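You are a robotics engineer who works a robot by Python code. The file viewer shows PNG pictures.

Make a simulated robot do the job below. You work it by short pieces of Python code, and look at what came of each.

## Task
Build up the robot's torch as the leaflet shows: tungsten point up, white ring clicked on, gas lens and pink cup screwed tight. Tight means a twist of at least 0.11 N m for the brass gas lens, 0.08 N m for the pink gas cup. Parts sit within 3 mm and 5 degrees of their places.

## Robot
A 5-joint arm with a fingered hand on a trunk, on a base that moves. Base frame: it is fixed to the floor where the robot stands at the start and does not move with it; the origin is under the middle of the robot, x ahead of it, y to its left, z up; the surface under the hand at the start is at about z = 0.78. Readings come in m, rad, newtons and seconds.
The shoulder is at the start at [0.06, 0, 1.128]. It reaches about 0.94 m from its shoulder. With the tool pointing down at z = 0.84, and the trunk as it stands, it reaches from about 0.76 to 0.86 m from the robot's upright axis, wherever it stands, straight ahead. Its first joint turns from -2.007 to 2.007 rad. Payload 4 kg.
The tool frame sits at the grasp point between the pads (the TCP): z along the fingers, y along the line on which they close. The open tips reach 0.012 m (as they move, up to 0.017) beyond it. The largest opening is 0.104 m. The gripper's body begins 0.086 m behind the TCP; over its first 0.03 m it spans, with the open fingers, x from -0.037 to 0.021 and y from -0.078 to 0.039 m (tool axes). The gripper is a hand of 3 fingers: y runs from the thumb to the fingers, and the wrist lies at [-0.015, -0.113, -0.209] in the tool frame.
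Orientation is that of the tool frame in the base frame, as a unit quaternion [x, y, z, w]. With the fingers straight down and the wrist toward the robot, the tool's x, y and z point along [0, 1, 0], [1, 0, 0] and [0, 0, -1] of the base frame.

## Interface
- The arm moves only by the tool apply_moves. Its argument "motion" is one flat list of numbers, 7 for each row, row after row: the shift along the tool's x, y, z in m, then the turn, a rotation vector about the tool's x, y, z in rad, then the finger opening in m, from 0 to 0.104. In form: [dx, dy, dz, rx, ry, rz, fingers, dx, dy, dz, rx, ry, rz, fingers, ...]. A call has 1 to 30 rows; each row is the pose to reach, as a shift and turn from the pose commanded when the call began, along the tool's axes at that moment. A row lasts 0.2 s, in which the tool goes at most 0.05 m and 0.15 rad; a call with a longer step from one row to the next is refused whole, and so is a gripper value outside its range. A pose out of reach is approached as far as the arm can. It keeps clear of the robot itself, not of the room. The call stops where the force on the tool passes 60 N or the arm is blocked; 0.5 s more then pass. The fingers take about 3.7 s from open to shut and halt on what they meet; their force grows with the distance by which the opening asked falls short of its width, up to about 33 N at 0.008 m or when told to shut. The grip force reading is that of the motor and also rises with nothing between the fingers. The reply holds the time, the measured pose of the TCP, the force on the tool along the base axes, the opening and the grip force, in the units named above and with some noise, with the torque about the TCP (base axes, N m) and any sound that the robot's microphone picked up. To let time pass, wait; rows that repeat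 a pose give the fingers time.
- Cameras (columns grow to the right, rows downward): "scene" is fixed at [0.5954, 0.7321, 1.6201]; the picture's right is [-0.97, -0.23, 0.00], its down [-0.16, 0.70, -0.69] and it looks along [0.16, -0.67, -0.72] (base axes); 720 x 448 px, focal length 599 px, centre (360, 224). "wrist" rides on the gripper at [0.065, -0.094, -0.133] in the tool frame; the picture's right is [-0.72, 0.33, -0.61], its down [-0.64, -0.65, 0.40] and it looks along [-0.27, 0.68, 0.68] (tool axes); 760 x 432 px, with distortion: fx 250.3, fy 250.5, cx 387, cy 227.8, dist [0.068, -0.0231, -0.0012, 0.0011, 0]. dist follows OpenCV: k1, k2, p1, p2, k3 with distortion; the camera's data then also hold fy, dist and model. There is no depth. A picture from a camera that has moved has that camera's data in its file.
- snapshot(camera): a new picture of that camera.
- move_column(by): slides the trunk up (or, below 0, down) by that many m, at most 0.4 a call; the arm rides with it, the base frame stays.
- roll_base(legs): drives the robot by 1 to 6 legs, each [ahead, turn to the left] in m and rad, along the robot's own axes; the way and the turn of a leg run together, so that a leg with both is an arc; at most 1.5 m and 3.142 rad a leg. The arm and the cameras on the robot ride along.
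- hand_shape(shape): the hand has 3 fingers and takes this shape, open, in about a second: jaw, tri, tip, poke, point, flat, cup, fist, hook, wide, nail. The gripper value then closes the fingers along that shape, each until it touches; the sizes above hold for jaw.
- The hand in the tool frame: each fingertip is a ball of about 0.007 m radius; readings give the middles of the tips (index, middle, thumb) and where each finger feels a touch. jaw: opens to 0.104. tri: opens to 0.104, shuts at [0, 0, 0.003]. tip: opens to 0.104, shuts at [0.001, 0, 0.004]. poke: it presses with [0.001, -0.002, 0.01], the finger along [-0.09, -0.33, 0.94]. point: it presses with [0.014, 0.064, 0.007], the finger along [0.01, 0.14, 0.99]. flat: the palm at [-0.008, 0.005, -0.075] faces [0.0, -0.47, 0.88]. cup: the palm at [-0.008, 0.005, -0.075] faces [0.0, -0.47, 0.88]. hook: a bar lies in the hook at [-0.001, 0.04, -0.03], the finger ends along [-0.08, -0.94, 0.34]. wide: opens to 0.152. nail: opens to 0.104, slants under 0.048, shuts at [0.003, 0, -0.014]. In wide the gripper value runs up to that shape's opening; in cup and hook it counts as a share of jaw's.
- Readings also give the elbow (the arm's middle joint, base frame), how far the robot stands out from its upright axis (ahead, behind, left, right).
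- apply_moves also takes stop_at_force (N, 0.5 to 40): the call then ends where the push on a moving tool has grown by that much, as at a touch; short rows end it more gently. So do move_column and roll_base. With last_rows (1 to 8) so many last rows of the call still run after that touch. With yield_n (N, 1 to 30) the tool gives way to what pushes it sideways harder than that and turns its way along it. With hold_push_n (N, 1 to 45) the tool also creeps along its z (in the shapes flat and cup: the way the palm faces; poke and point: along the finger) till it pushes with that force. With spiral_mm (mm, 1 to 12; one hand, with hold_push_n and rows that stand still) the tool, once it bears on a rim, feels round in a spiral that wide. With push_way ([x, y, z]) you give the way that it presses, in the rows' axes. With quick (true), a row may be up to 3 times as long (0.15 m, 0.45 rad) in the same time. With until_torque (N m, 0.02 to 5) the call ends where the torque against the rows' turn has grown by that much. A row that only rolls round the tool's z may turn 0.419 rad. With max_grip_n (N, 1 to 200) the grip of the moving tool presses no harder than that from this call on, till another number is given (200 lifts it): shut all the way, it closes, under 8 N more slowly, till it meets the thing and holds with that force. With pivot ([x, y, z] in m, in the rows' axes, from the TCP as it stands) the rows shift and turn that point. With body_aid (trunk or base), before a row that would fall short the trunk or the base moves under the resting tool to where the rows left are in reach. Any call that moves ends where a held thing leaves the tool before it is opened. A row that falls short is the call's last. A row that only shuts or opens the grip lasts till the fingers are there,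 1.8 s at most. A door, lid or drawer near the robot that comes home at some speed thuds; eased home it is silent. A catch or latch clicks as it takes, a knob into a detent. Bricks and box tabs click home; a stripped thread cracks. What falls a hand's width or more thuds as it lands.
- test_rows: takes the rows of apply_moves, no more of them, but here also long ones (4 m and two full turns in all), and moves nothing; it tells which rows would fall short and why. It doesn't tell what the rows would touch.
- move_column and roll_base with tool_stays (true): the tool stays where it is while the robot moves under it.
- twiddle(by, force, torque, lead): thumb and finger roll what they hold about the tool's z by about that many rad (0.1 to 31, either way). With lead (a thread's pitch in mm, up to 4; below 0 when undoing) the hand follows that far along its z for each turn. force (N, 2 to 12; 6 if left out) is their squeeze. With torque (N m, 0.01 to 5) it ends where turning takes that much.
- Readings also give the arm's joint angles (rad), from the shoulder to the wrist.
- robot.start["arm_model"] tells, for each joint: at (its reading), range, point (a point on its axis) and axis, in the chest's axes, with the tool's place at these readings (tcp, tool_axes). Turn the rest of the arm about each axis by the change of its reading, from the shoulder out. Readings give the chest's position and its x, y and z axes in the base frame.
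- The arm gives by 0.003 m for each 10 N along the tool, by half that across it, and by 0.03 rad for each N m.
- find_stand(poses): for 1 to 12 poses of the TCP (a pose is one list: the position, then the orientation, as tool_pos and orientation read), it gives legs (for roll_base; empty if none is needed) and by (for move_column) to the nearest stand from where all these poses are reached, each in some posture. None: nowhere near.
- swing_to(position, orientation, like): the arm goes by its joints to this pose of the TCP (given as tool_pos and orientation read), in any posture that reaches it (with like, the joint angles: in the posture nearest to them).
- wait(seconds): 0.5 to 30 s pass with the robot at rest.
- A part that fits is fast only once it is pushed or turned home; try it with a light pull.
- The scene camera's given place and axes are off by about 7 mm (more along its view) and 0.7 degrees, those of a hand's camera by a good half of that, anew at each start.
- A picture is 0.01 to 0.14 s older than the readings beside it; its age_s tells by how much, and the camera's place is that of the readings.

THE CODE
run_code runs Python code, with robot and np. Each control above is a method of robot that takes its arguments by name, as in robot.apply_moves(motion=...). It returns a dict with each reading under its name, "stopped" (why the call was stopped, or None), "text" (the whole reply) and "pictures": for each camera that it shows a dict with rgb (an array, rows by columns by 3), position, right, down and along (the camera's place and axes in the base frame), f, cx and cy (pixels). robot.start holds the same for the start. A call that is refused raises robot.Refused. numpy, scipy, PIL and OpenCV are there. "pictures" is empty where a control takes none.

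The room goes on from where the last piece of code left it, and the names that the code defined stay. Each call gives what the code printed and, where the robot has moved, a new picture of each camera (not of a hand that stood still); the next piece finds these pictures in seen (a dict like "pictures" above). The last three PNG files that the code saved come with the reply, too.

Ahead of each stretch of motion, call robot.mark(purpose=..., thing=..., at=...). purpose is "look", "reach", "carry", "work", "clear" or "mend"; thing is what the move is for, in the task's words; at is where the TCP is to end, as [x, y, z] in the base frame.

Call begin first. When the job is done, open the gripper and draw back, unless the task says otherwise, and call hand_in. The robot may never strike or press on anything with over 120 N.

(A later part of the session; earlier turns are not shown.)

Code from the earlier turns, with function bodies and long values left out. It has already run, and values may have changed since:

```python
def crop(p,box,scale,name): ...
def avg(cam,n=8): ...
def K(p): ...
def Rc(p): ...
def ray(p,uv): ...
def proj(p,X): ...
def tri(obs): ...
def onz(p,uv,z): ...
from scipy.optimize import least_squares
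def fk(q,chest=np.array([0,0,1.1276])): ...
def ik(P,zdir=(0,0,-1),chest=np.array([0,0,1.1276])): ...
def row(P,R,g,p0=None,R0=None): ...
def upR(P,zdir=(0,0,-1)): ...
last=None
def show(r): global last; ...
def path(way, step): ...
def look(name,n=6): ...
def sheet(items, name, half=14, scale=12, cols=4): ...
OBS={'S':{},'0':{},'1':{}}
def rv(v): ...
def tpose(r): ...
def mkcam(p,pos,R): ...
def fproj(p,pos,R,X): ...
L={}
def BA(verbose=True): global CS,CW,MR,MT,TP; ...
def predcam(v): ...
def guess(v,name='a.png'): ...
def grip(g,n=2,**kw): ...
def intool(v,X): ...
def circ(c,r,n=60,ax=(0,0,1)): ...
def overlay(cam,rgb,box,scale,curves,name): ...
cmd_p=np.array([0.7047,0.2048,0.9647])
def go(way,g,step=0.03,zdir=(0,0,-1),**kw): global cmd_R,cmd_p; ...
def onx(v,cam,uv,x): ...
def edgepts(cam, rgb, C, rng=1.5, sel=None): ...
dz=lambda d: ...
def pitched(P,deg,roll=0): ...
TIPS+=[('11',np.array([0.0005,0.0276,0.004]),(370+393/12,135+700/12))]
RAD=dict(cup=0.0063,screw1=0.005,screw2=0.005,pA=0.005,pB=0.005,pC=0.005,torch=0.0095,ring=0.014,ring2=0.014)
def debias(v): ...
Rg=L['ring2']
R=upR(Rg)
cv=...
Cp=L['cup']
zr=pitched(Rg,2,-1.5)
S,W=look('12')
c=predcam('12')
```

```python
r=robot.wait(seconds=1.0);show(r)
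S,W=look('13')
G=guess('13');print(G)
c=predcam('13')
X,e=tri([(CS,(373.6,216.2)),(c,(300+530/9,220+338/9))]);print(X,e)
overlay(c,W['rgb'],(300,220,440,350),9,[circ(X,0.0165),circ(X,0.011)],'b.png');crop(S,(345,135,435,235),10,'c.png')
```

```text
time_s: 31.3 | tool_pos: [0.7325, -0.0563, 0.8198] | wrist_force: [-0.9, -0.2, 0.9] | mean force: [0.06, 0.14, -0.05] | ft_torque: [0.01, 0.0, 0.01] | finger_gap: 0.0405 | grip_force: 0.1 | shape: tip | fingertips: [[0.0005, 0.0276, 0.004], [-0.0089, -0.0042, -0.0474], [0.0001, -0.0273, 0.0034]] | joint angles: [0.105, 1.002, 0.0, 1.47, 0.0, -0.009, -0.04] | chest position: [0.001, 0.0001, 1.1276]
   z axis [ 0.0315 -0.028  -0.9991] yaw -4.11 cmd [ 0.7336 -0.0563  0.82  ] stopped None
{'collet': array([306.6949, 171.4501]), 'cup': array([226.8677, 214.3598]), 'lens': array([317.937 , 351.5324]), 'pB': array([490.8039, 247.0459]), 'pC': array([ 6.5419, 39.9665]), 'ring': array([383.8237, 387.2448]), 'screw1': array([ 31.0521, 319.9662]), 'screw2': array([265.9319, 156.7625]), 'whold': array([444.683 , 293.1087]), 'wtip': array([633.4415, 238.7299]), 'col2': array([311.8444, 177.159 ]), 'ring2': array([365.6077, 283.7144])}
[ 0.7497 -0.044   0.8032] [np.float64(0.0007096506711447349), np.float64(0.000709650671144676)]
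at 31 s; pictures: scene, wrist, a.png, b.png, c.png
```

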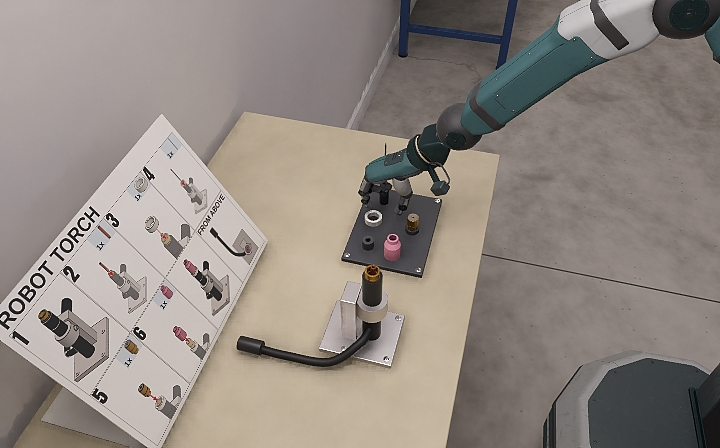

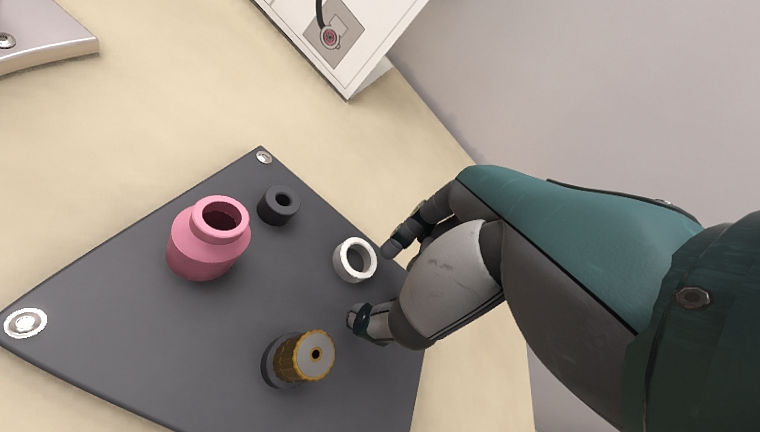

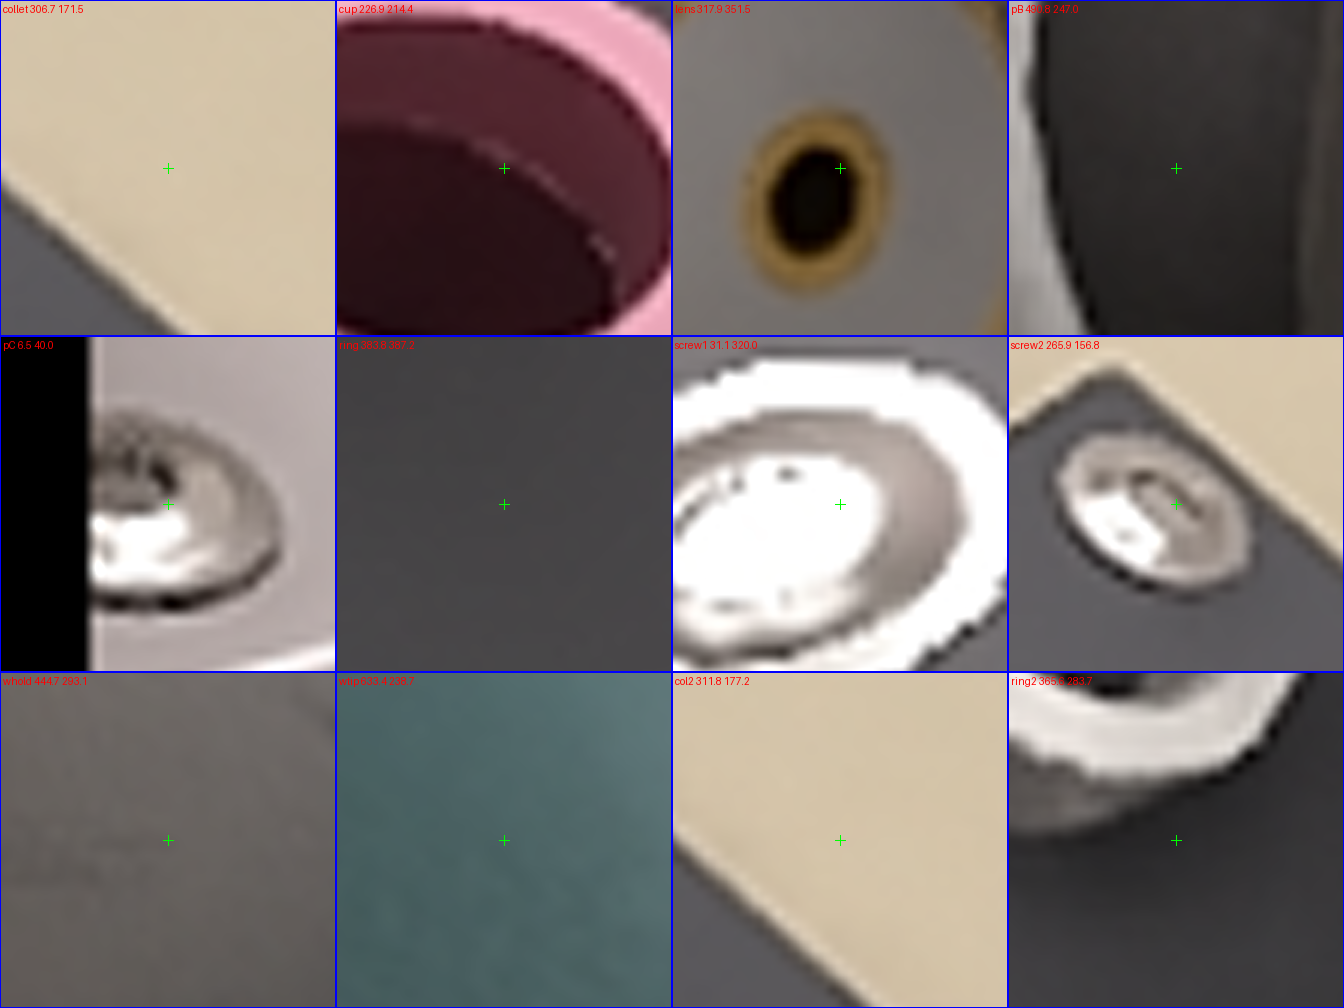

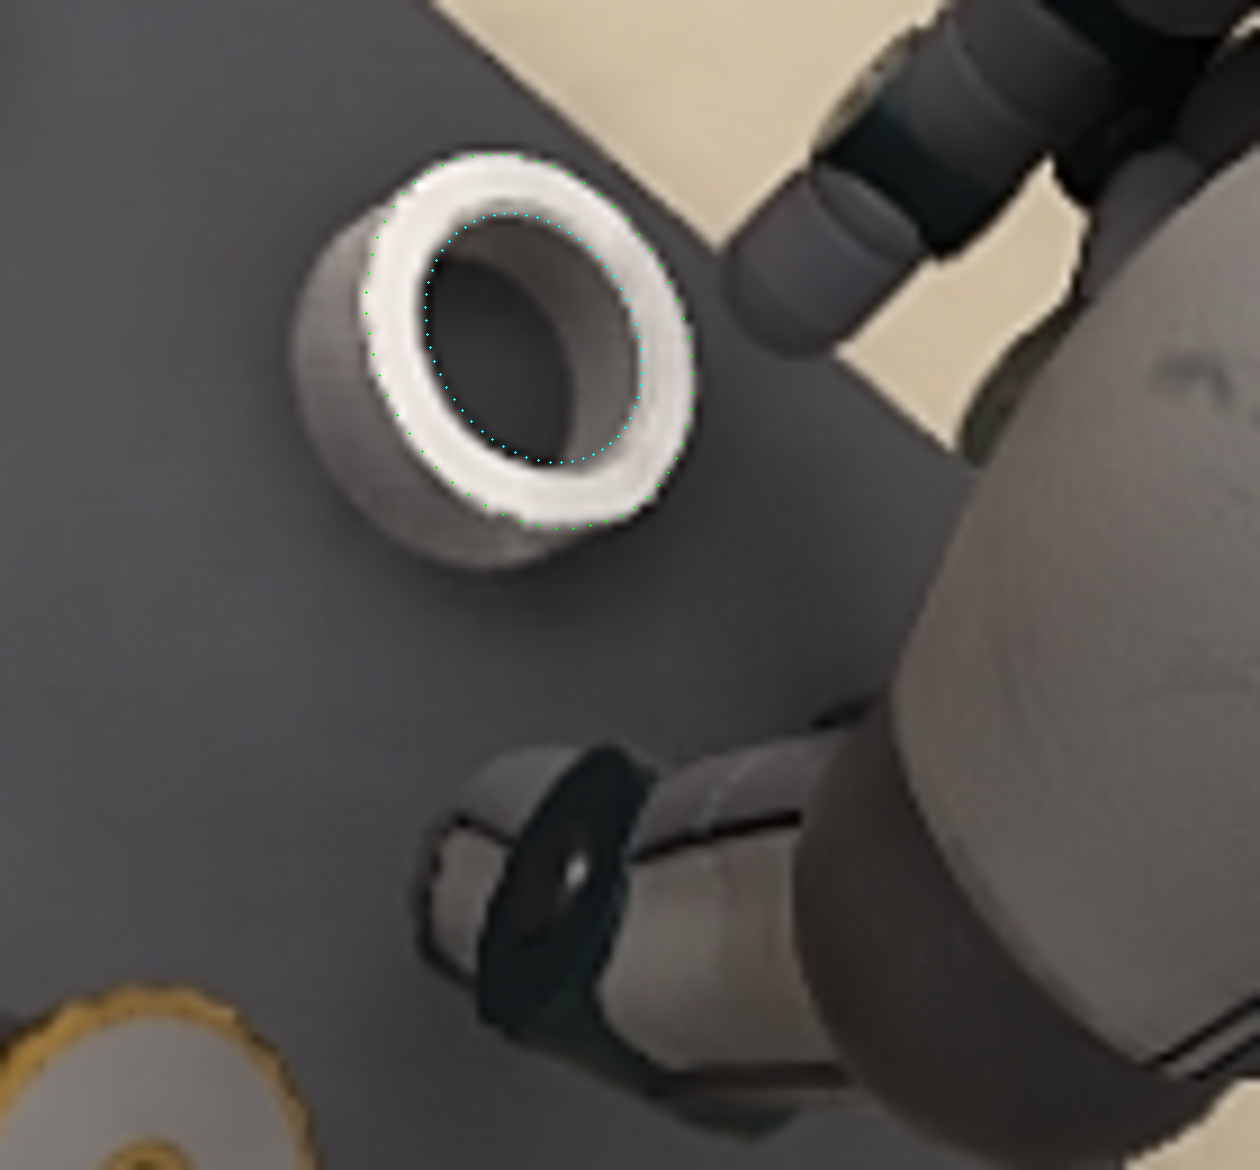

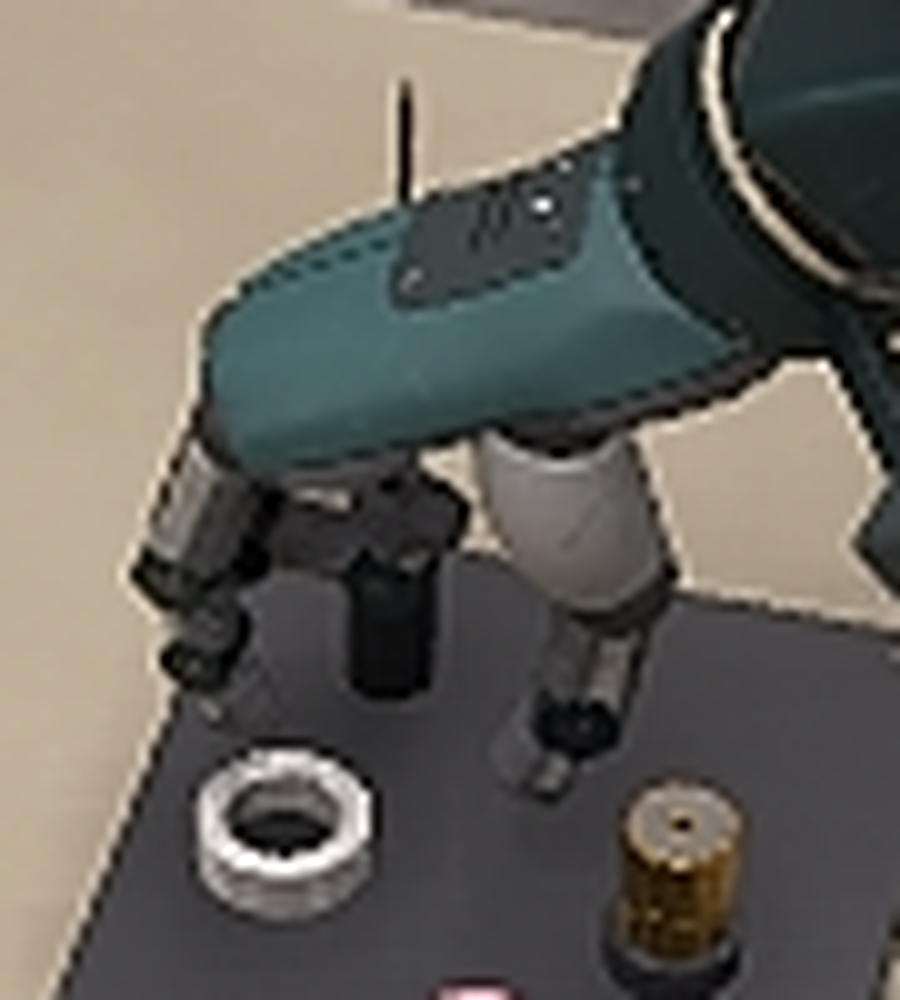

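```python
def refine(cam,X,rads,uv0=None,rgb=None,ax=(0,0,1)):
    rgb=cam['rgb'] if rgb is None else rgb
    c=dict(cam);base=proj(cam,X)[0];sh=np.zeros(2) if uv0 is None else np.array(uv0)-base
    for rng in (1.5,1.2,1.0):
        c['cx']=cam['cx']+sh[0];c['cy']=cam['cy']+sh[1]
        A=[];b=[];w=[]
        for k,rad in enumerate(rads):
            C=circ(X,rad,72,ax);P,n,g=edgepts(c,rgb,C,rng)
            A.append(np.c_[n,np.tile(np.eye(len(rads))[k],(72,1))]);b.append(((P-proj(c,C))*n).sum(1));w.append(np.minimum(g,4)*(g>1))
        A=np.vstack(A);b=np.concatenate(b);w=np.concatenate(w)
        x=least_squares(lambda x:w/4*(A@x-b),np.zeros(A.shape[1]),loss='cauchy',f_scale=0.2).x
        sh=sh+x[:2]
    return tuple(base+sh)
c=predcam('13');L['ring3']=X
OBS['13']=dict(lens=(315.8,354.2),screw2=(264.2,157.3),screw1=(26.0,322.9));debias('13')
OBS['13']['cup']=refine(c,L['cup'],[0.0064],(224,215.6))
OBS['13']['ring3']=refine(c,X,[0.011,0.0165])
OBS['S']['ring3']=refine(CS,X,[0.011,0.0165],rgb=S['rgb'])
print(OBS['13'],OBS['S']['ring3'])
BA()
print(L['ring3']-TP['13'][0])
```

```text
{'lens': (315.8, 354.2), 'screw2': (np.float64(264.3442411178296), np.float64(157.29098715901745)), 'screw1': (np.float64(26.04714395838107), np.float64(322.64597765803444)), 'cup': (np.float64(223.39286230296568), np.float64(215.79502546707755)), 'ring3': (np.float64(359.32272506995514), np.float64(257.62403700101856))} (np.float64(373.3684638531199), np.float64(216.42604517231007))
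S collet(-0.2,0.2) cup(-0.0,-0.1) lens(0.2,-0.1) ring(0.0,0.0) whold(0.2,0.1) screw1(-0.1,-0.1) screw2(-0.3,-0.2) torch(0.0,0.1) pA(-0.1,0.0) pB(0.0,-0.2) L1(-0.0,0.0) wtip(0.4,0.1) col2(0.0,0.1) ctop(0.0,0.1) ring2(-0.0,-0.1) ring3(-0.0,-0.0) rms 0.13
0 collet(-0.4,-0.1) cup(0.2,0.1) lens(-0.1,0.2) ring(0.0,-0.0) whold(0.1,-0.1) screw1(0.3,0.1) screw2(0.0,0.2) torch(0.0,-0.0) pA(-0.2,-0.2) pB(0.0,-0.2) pC(0.5,-0.1) L1(-0.2,0.1) rms 0.19
1 pB(0.2,0.2) pC(-0.4,0.1) screw1(-0.0,-0.1) L1(0.2,-0.0) collet(-0.1,-0.0) screw2(-0.3,0.2) cup(0.1,-0.0) lens(-0.1,-0.1) whold(-0.3,0.1) wtip(0.3,-0.1) rms 0.18
2 collet(0.3,0.1) cup(-0.1,-0.1) pC(-0.1,0.0) screw1(-0.0,-0.0) screw2(0.1,0.0) whold(-0.2,-0.0) rms 0.11
4 cup(-0.0,0.0) pC(0.2,-0.1) screw1(-0.1,0.1) screw2(-0.2,-0.0) whold(0.1,-0.1) col2(0.0,-0.0) rms 0.09
7 pA(0.1,0.1) pB(-0.4,-0.1) screw2(0.1,-0.0) torch(0.1,0.0) rms 0.16
10 pA(0.1,0.1) pB(-0.3,-0.1) screw2(0.2,-0.0) torch(-0.0,0.1) ctop(0.0,-0.0) rms 0.12
11 cup(-0.2,0.0) lens(0.1,-0.0) screw1(0.0,0.0) screw2(0.0,-0.0) whold(0.3,0.0) wtip(-0.2,-0.0) ring2(-0.0,0.0) rms 0.11
13 lens(-0.0,-0.0) screw2(-0.0,-0.0) screw1(-0.0,0.0) cup(0.1,0.0) ring3(-0.0,0.0) rms 0.03
tipw [-0.6152 -0.1664]
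tipw [0.1738 0.4928]
tipw [ 0.3814 -0.1246]
tipw [0.2443 0.3763]
tipw [-0.4175 -0.5175]
tips [-0.2415 -0.2948]
tips [-0.2283 -0.2317]
tips [0.0302 0.169 ]
tips [ 0.5005 -0.3447]
tips [-0.1017  0.3358]
tips [-0.3414 -0.2798]
tips [0.1468 0.4212]
scene [ 0.0055  0.0021 -0.0023  0.0043 -0.0065 -0.0135] mount [-0.0019  0.0018 -0.001   0.0032  0.0036 -0.0043]
view 0 [0.5649 0.0066 1.0193] [ 0.0002  0.0001  0.0001  0.0006  0.0002 -0.0014]
view 1 [0.7344 0.0201 0.9312] [-0.0011  0.001  -0.0003  0.     -0.0005  0.0011]
view 2 [0.7466 0.021  0.8391] [-0.     -0.0004 -0.0003  0.0009 -0.0002 -0.0003]
view 4 [0.7475 0.022  0.8391] [-0.0002 -0.0002  0.001  -0.0005  0.0004 -0.0002]
view 7 [0.7025 0.2048 1.0075] [ 0.0001  0.0001  0.0001  0.0006  0.0002 -0.0002]
view 10 [0.7037 0.2052 1.0007] [-0.0005 -0.0001  0.0001 -0.0001 -0.      0.    ]
view 11 [ 0.6759 -0.0945  0.8237] [ 0.0003 -0.0001 -0.0005 -0.0014  0.0002  0.0007]
view 13 [ 0.7335 -0.0566  0.8198] [ 0.001  -0.0003  0.      0.0003  0.0002 -0.    ]
L1 [1.0811 0.034  1.0476]
col2 [0.7455 0.0184 0.8417]
collet [0.7467 0.0223 0.8414]
ctop [0.7016 0.2057 0.9618]
cup [0.6998 0.0341 0.839 ]
lens [ 0.6734 -0.0331  0.8282]
pA [0.6707 0.2467 0.7923]
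pB [0.6657 0.1668 0.7924]
pC [0.7356 0.1627 0.7923]
ring [ 0.6808 -0.0944  0.8029]
ring2 [ 0.7329 -0.0561  0.8041]
ring3 [ 0.7502 -0.0441  0.8032]
screw1 [0.6482 0.0592 0.7932]
screw2 [0.7795 0.0513 0.7932]
torch [0.7028 0.205  0.9526]
whold [ 0.7392 -0.0969  0.8423]
wtip [ 0.739 -0.097  0.942]
[ 0.0167  0.0125 -0.0166]
at 31 s; pictures: none, as the robot has not moved
```

```python
Rg=L['ring3'];zr=pitched(Rg,2)
P=cmd_p+[0.0170,0.0122,-0.001]
robot.mark(purpose='reach',thing='white ring',at=[float(P[0]),float(P[1]),0.804])
r=go([P,[P[0],P[1],0.802]],0.042,step=0.005,zdir=zr,stop_at_force=2.5)
S,W=look('14')
c=predcam('14');uv=refine(c,Rg,[0.011,0.0165]);print(uv,proj(c,Rg))
overlay(c,W['rgb'],(310,220,450,350),9,[circ(Rg,0.0165),circ(Rg,0.011)],'b.png');crop(S,(340,175,410,240),14,'c.png')
```

```text
time_s: 33.9 | tool_pos: [0.7506, -0.0433, 0.8018] | wrist_force: [0.1, -0.6, 1.5] | ft_torque: [0.03, 0.04, -0.01] | finger_gap: 0.0404 | grip_force: 0.1 | shape: tip | fingertips: [[0.0005, 0.0276, 0.004], [-0.0089, -0.0042, -0.0474], [0.0007, -0.0287, 0.0027]] | touch: [-, -, [0.0042, -0.0312, 0.0122]] | joint angles: [0.086, 1.073, 0.0, 1.372, 0.0, 0.019, -0.003] | joints allow a turn about the tool's z of: [0.0, 0.0] | chest position: [0.0009, 0.0001, 1.1276] | stopped in row 9: the force on the tool changed by as much as was asked; the commanded pose now lies on the row's line, as far along as the tool got
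   z axis [ 0.031  -0.0041 -0.9995] yaw -4.62 cmd [ 0.7506 -0.0441  0.802 ] stopped stopped in row 9: the force on the tool changed by as much as was asked; the commanded pose now lies on the row's line, as far along as the tool got
(np.float64(378.6648067472801), np.float64(279.8706190760218)) [[380.8386 279.0999]]
at 34 s; pictures: scene, wrist, b.png, c.png
```

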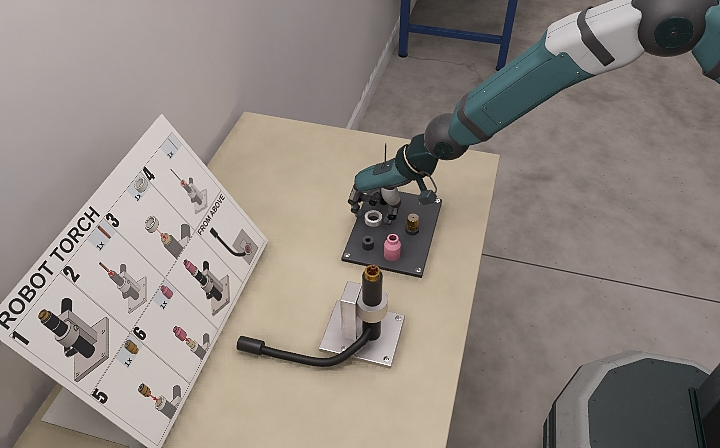

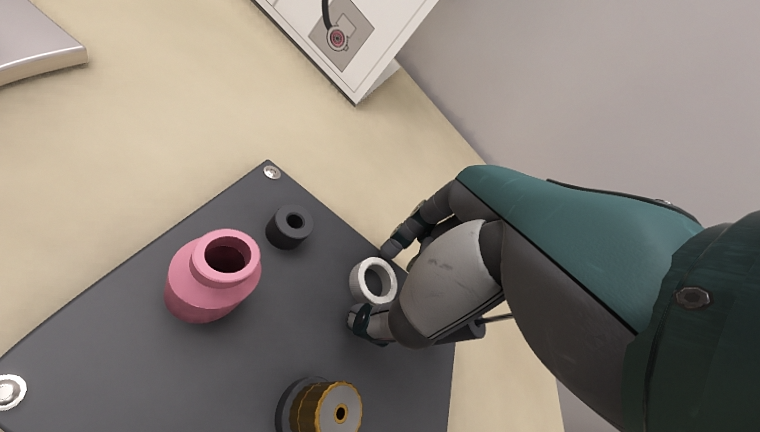

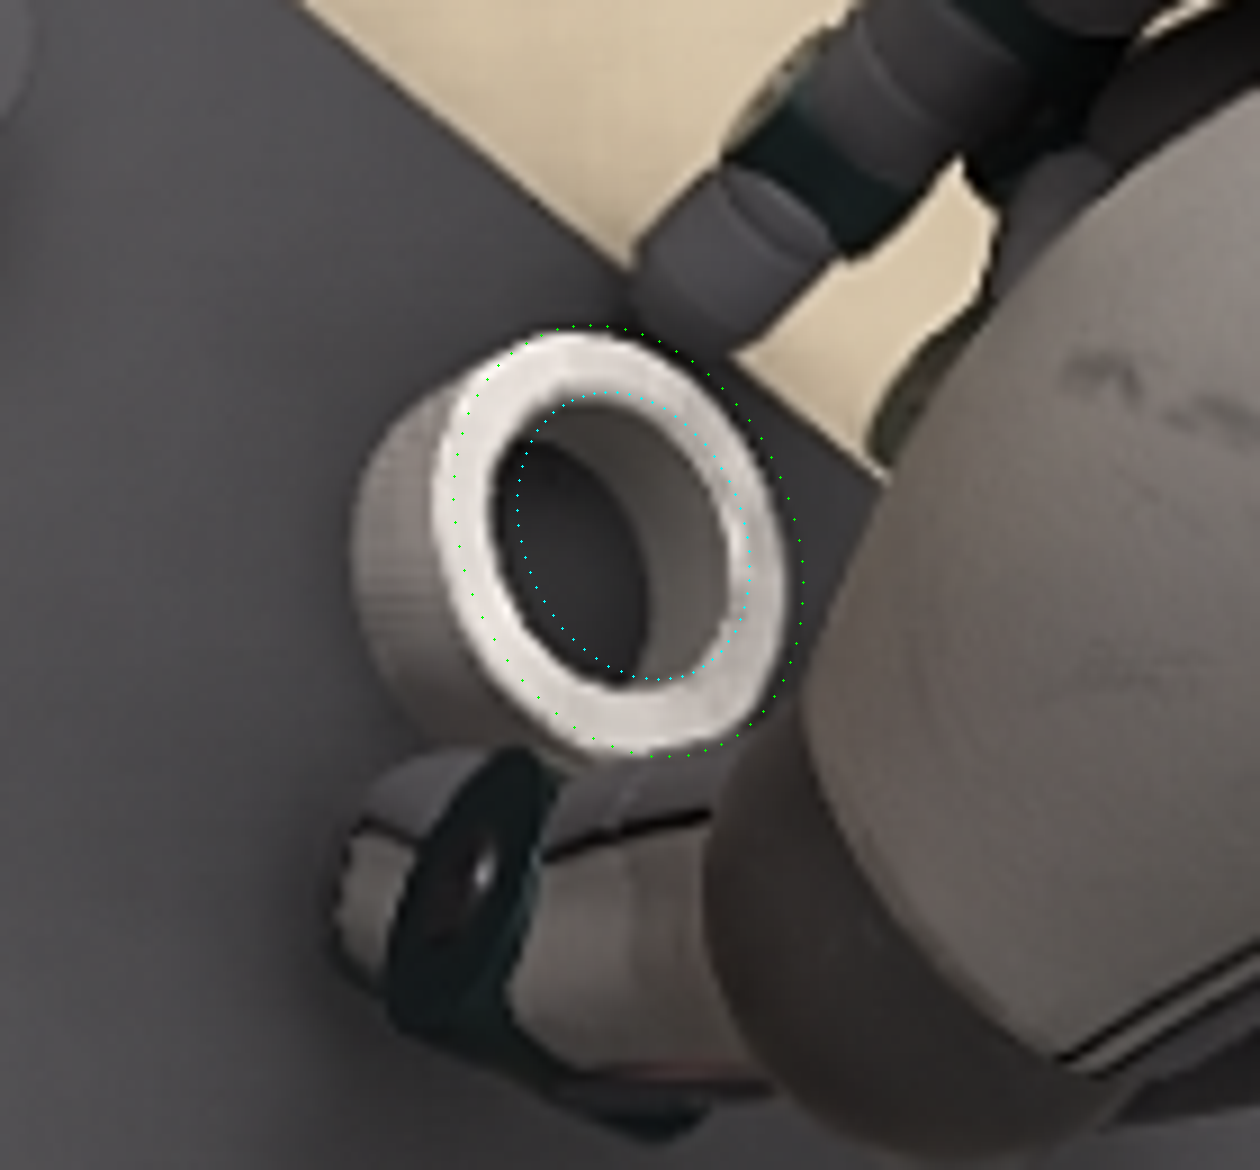

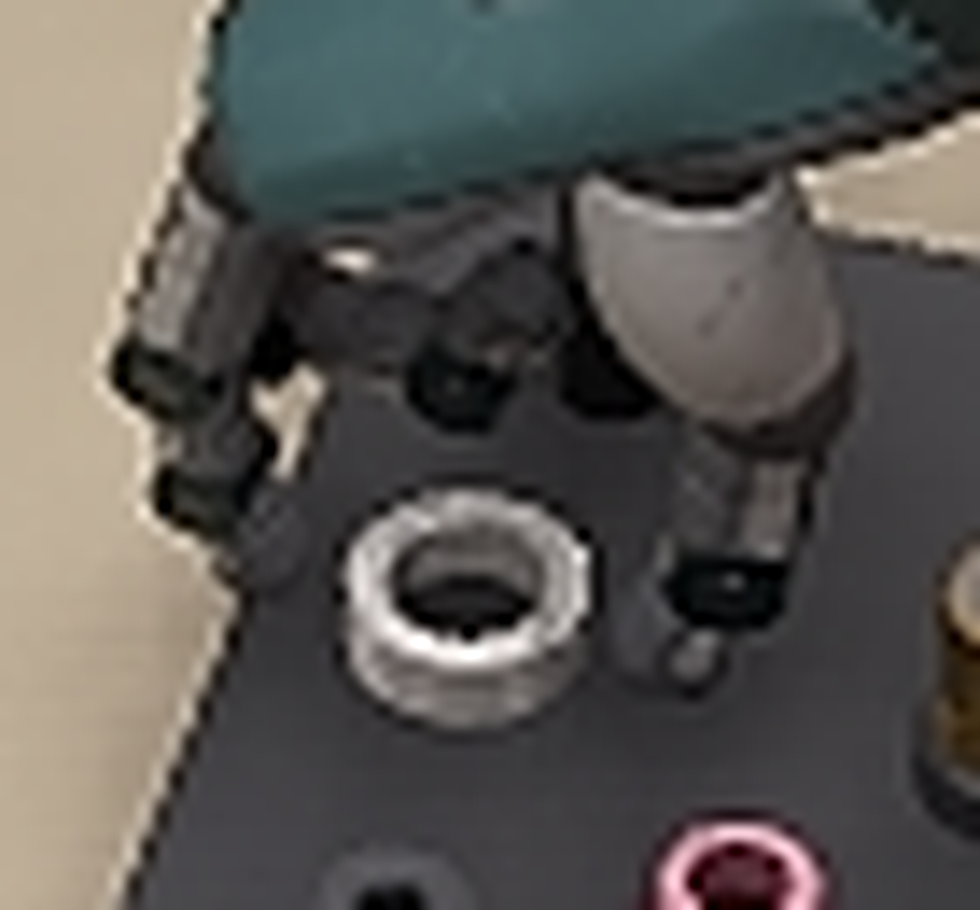

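```python
r=grip(0.0,n=1,max_grip_n=5)
S,W=look('15')
crop(W,(310,220,450,350),9,'a.png')
if r['grip_force']>3:
    robot.mark(purpose='carry',thing='white ring',at=[0.7035,0.205,0.955])
    r=go(cmd_p+[0,0.002,0.035],0.0,step=0.008,zdir=zr)
    S,W=look('16')
    crop(W,(310,220,450,350),9,'b.png');crop(S,(340,170,410,235),14,'c.png')
```

```text
time_s: 35.2 | tool_pos: [0.7503, -0.0433, 0.8017] | wrist_force: [-0.9, 0.7, 1.6] | mean force: [-0.39, 0.01, 2.0] | ft_torque: [0.01, 0.09, -0.01] | finger_gap: 0.0272 | grip_force: 4.6 | shape: tip | fingertips: [[0.0012, 0.0208, 0.0042], [-0.0094, -0.0028, -0.0521], [-0.0007, -0.0233, 0.0038]] | touch: [[0.0014, 0.0151, 0.0037], -, [0.0006, -0.0176, 0.0053]] | joint angles: [0.086, 1.073, 0.0, 1.372, 0.0, 0.019, -0.003] | joints allow a turn about the tool's z of: [0.0, 0.0] | chest position: [0.0008, 0.0001, 1.1276]
   z axis [ 0.0295 -0.0054 -0.9996] yaw -4.62 cmd [ 0.7506 -0.0441  0.802 ] stopped None
time_s: 36.8 | tool_pos: [0.7483, -0.041, 0.8375] | wrist_force: [0.5, -1.3, 0.3] | ft_torque: [0.03, -0.01, 0.01] | finger_gap: 0.027 | grip_force: 5.6 | shape: tip | fingertips: [[0.0012, 0.0208, 0.0042], [-0.0089, -0.0015, -0.0558], [-0.0007, -0.0233, 0.0038]] | touch: [[0.0002, 0.0147, 0.004], -, [-0.0015, -0.0178, 0.0035]] | joint angles: [0.082, 0.995, 0.0, 1.414, 0.0, 0.056, -0.002] | joints allow a turn about the tool's z of: [0.0, 0.0] | chest position: [0.0009, 0.0001, 1.1276]
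   z axis [ 0.0337 -0.007  -0.9994] yaw -4.62 cmd [ 0.7506 -0.0421  0.837 ] stopped None
at 37 s; pictures: scene, wrist, a.png, b.png, c.png
```

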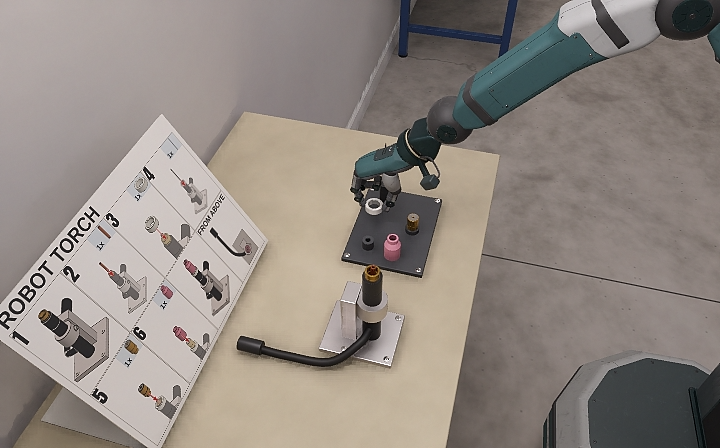

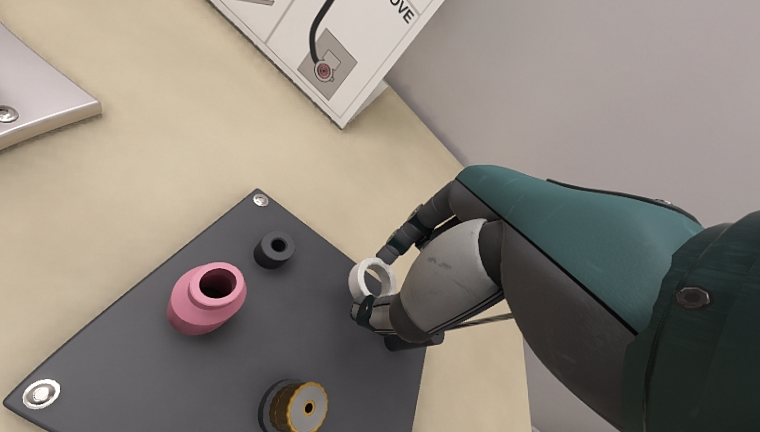

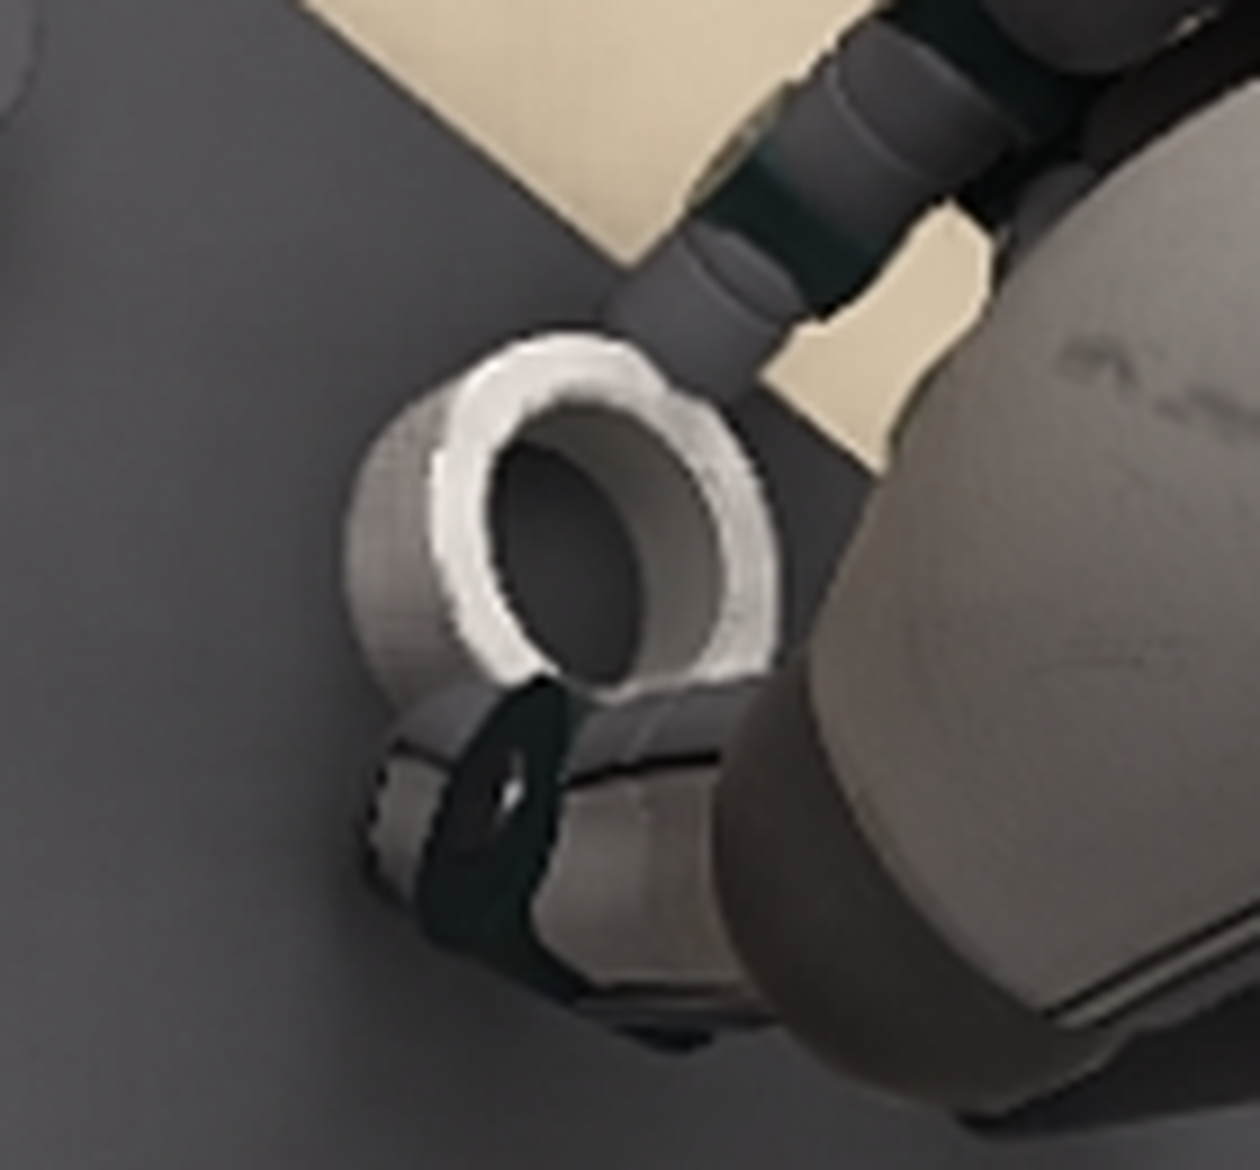

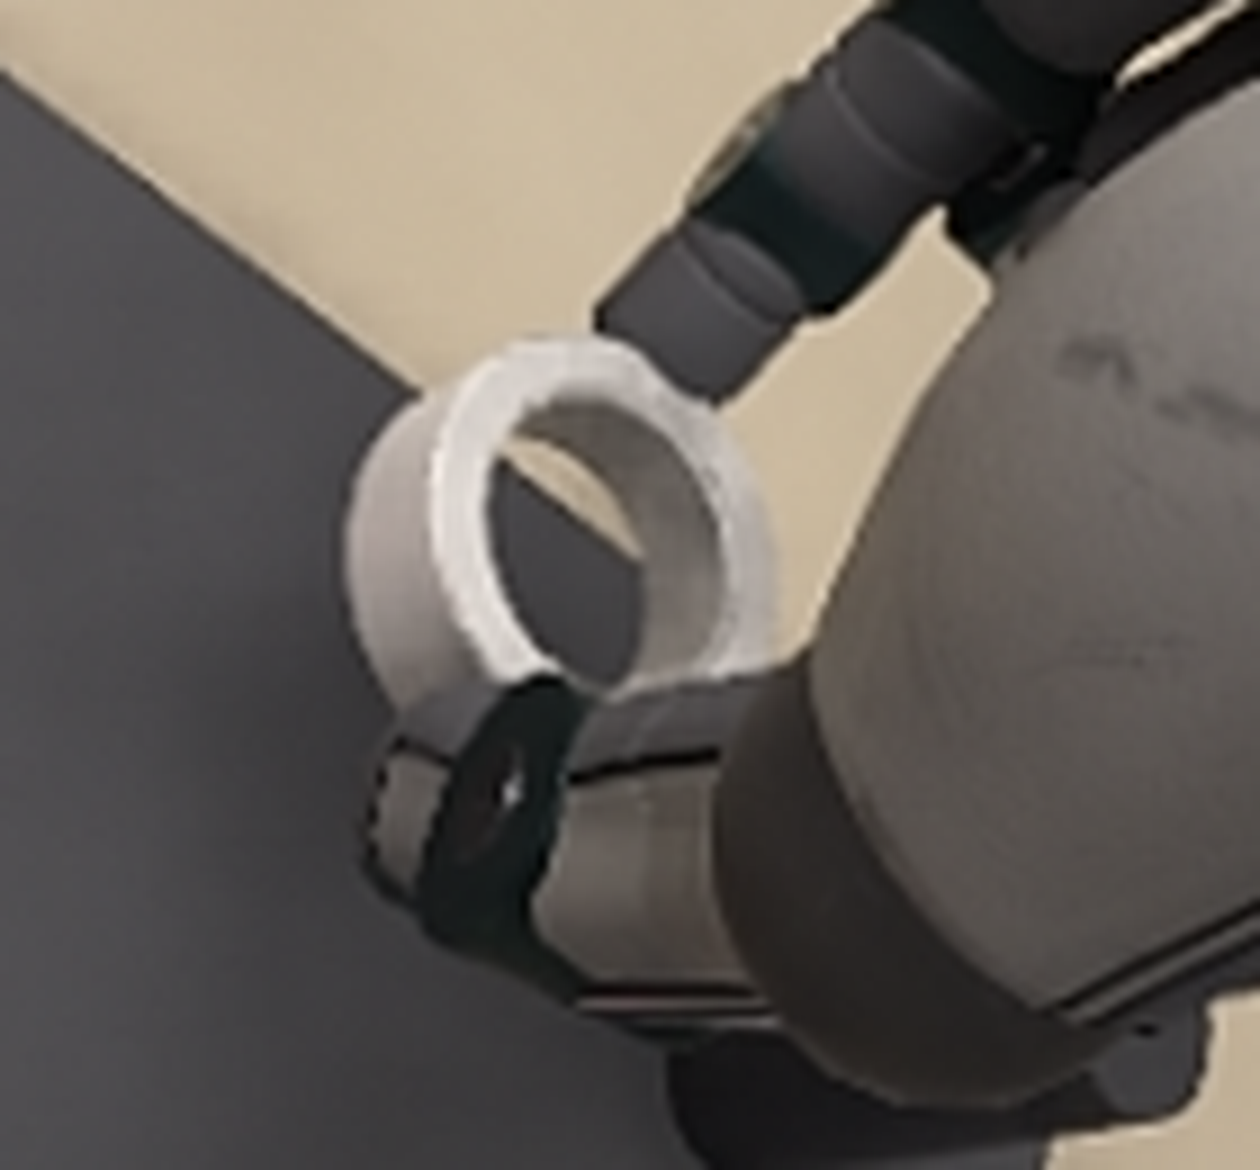

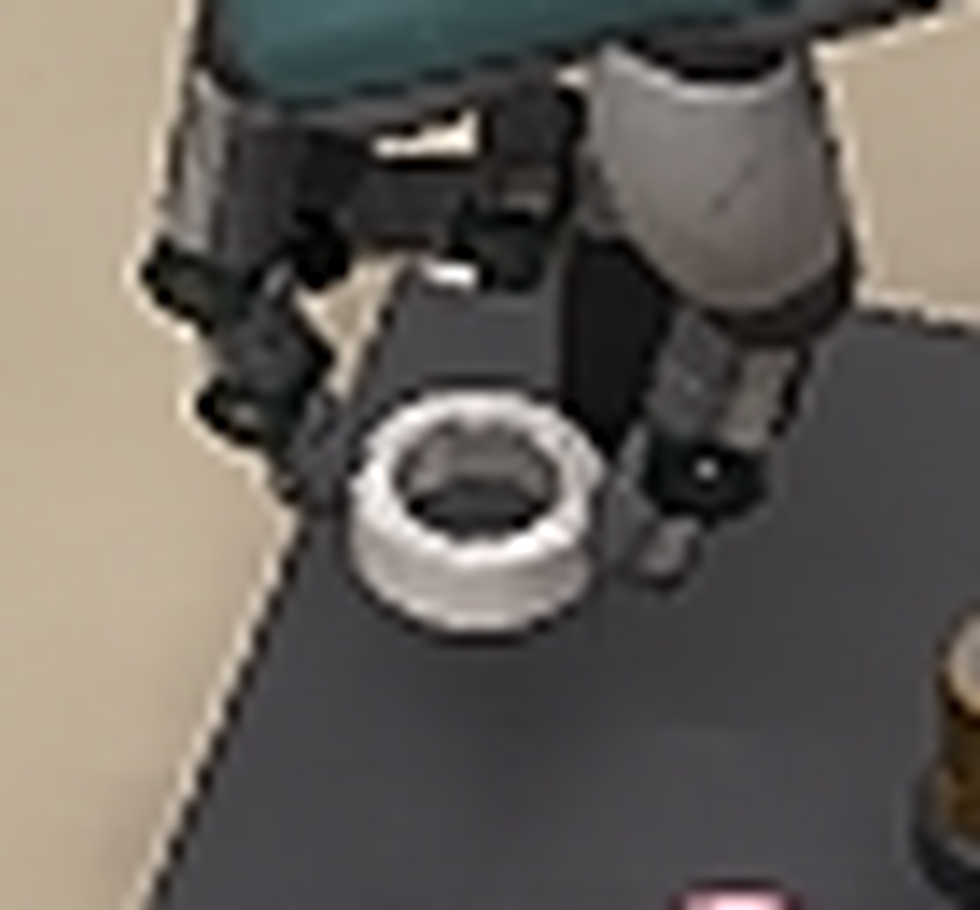

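```python
T=L['torch'];zt=pitched(T,2)
r=go([[0.74,0.03,0.985],[0.7042,0.2052,0.995],[0.7042,0.2052,0.969]],0.0,step=0.025,zdir=zt)
S,W=look('17')
G=guess('17')
c=predcam('17');p,R=tpose(last)
X=p+R@[0,-0.0013,0.0002]
uw=refine(c,X,[0.011,0.0165]);us=refine(CS,X,[0.011,0.0165],rgb=S['rgb']);X,e=tri([(c,uw),(CS,us)]);print(uw,us,X,e,X-T,R.T@(X-p))
cv=[circ(X,0.0165),circ(X,0.011),circ(T,0.0105),circ(T-dz(0.01),0.0145)]
overlay(c,W['rgb'],(300,235,420,335),11,cv,'b.png');overlay(CS,S['rgb'],(340,235,410,300),14,cv,'c.png')
```

```text
time_s: 40.7 | tool_pos: [0.7027, 0.2051, 0.9684] | wrist_force: [0.0, 0.4, -0.7] | ft_torque: [0.01, 0.03, 0.01] | finger_gap: 0.0266 | grip_force: 4.9 | shape: tip | fingertips: [[0.0012, 0.0208, 0.0042], [-0.0089, -0.0015, -0.0558], [0.0007, -0.0229, 0.0029]] | touch: [[0.001, 0.0152, 0.0037], -, [0.0002, -0.0167, 0.0026]] | joint angles: [-0.286, 0.709, 0.0, 1.518, 0.0, 0.232, 0.002] | joints allow a turn about the tool's z of: [0.0, 0.0] | chest position: [0.001, 0.0001, 1.1276]
   z axis [ 0.034   0.012  -0.9993] yaw 16.35 cmd [0.7042 0.2052 0.969 ] stopped None
(np.float64(377.2707633342977), np.float64(279.4936437204543)) (np.float64(373.9153929128446), np.float64(264.0735940804395)) [0.7006 0.2056 0.969 ] [np.float64(1.303043612523538e-05), np.float64(1.3030436125000167e-05)] [-0.0022  0.0006  0.0164] [ 0.0011 -0.0018 -0.0006]
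at 41 s; pictures: scene, wrist, a.png, b.png, c.png
```

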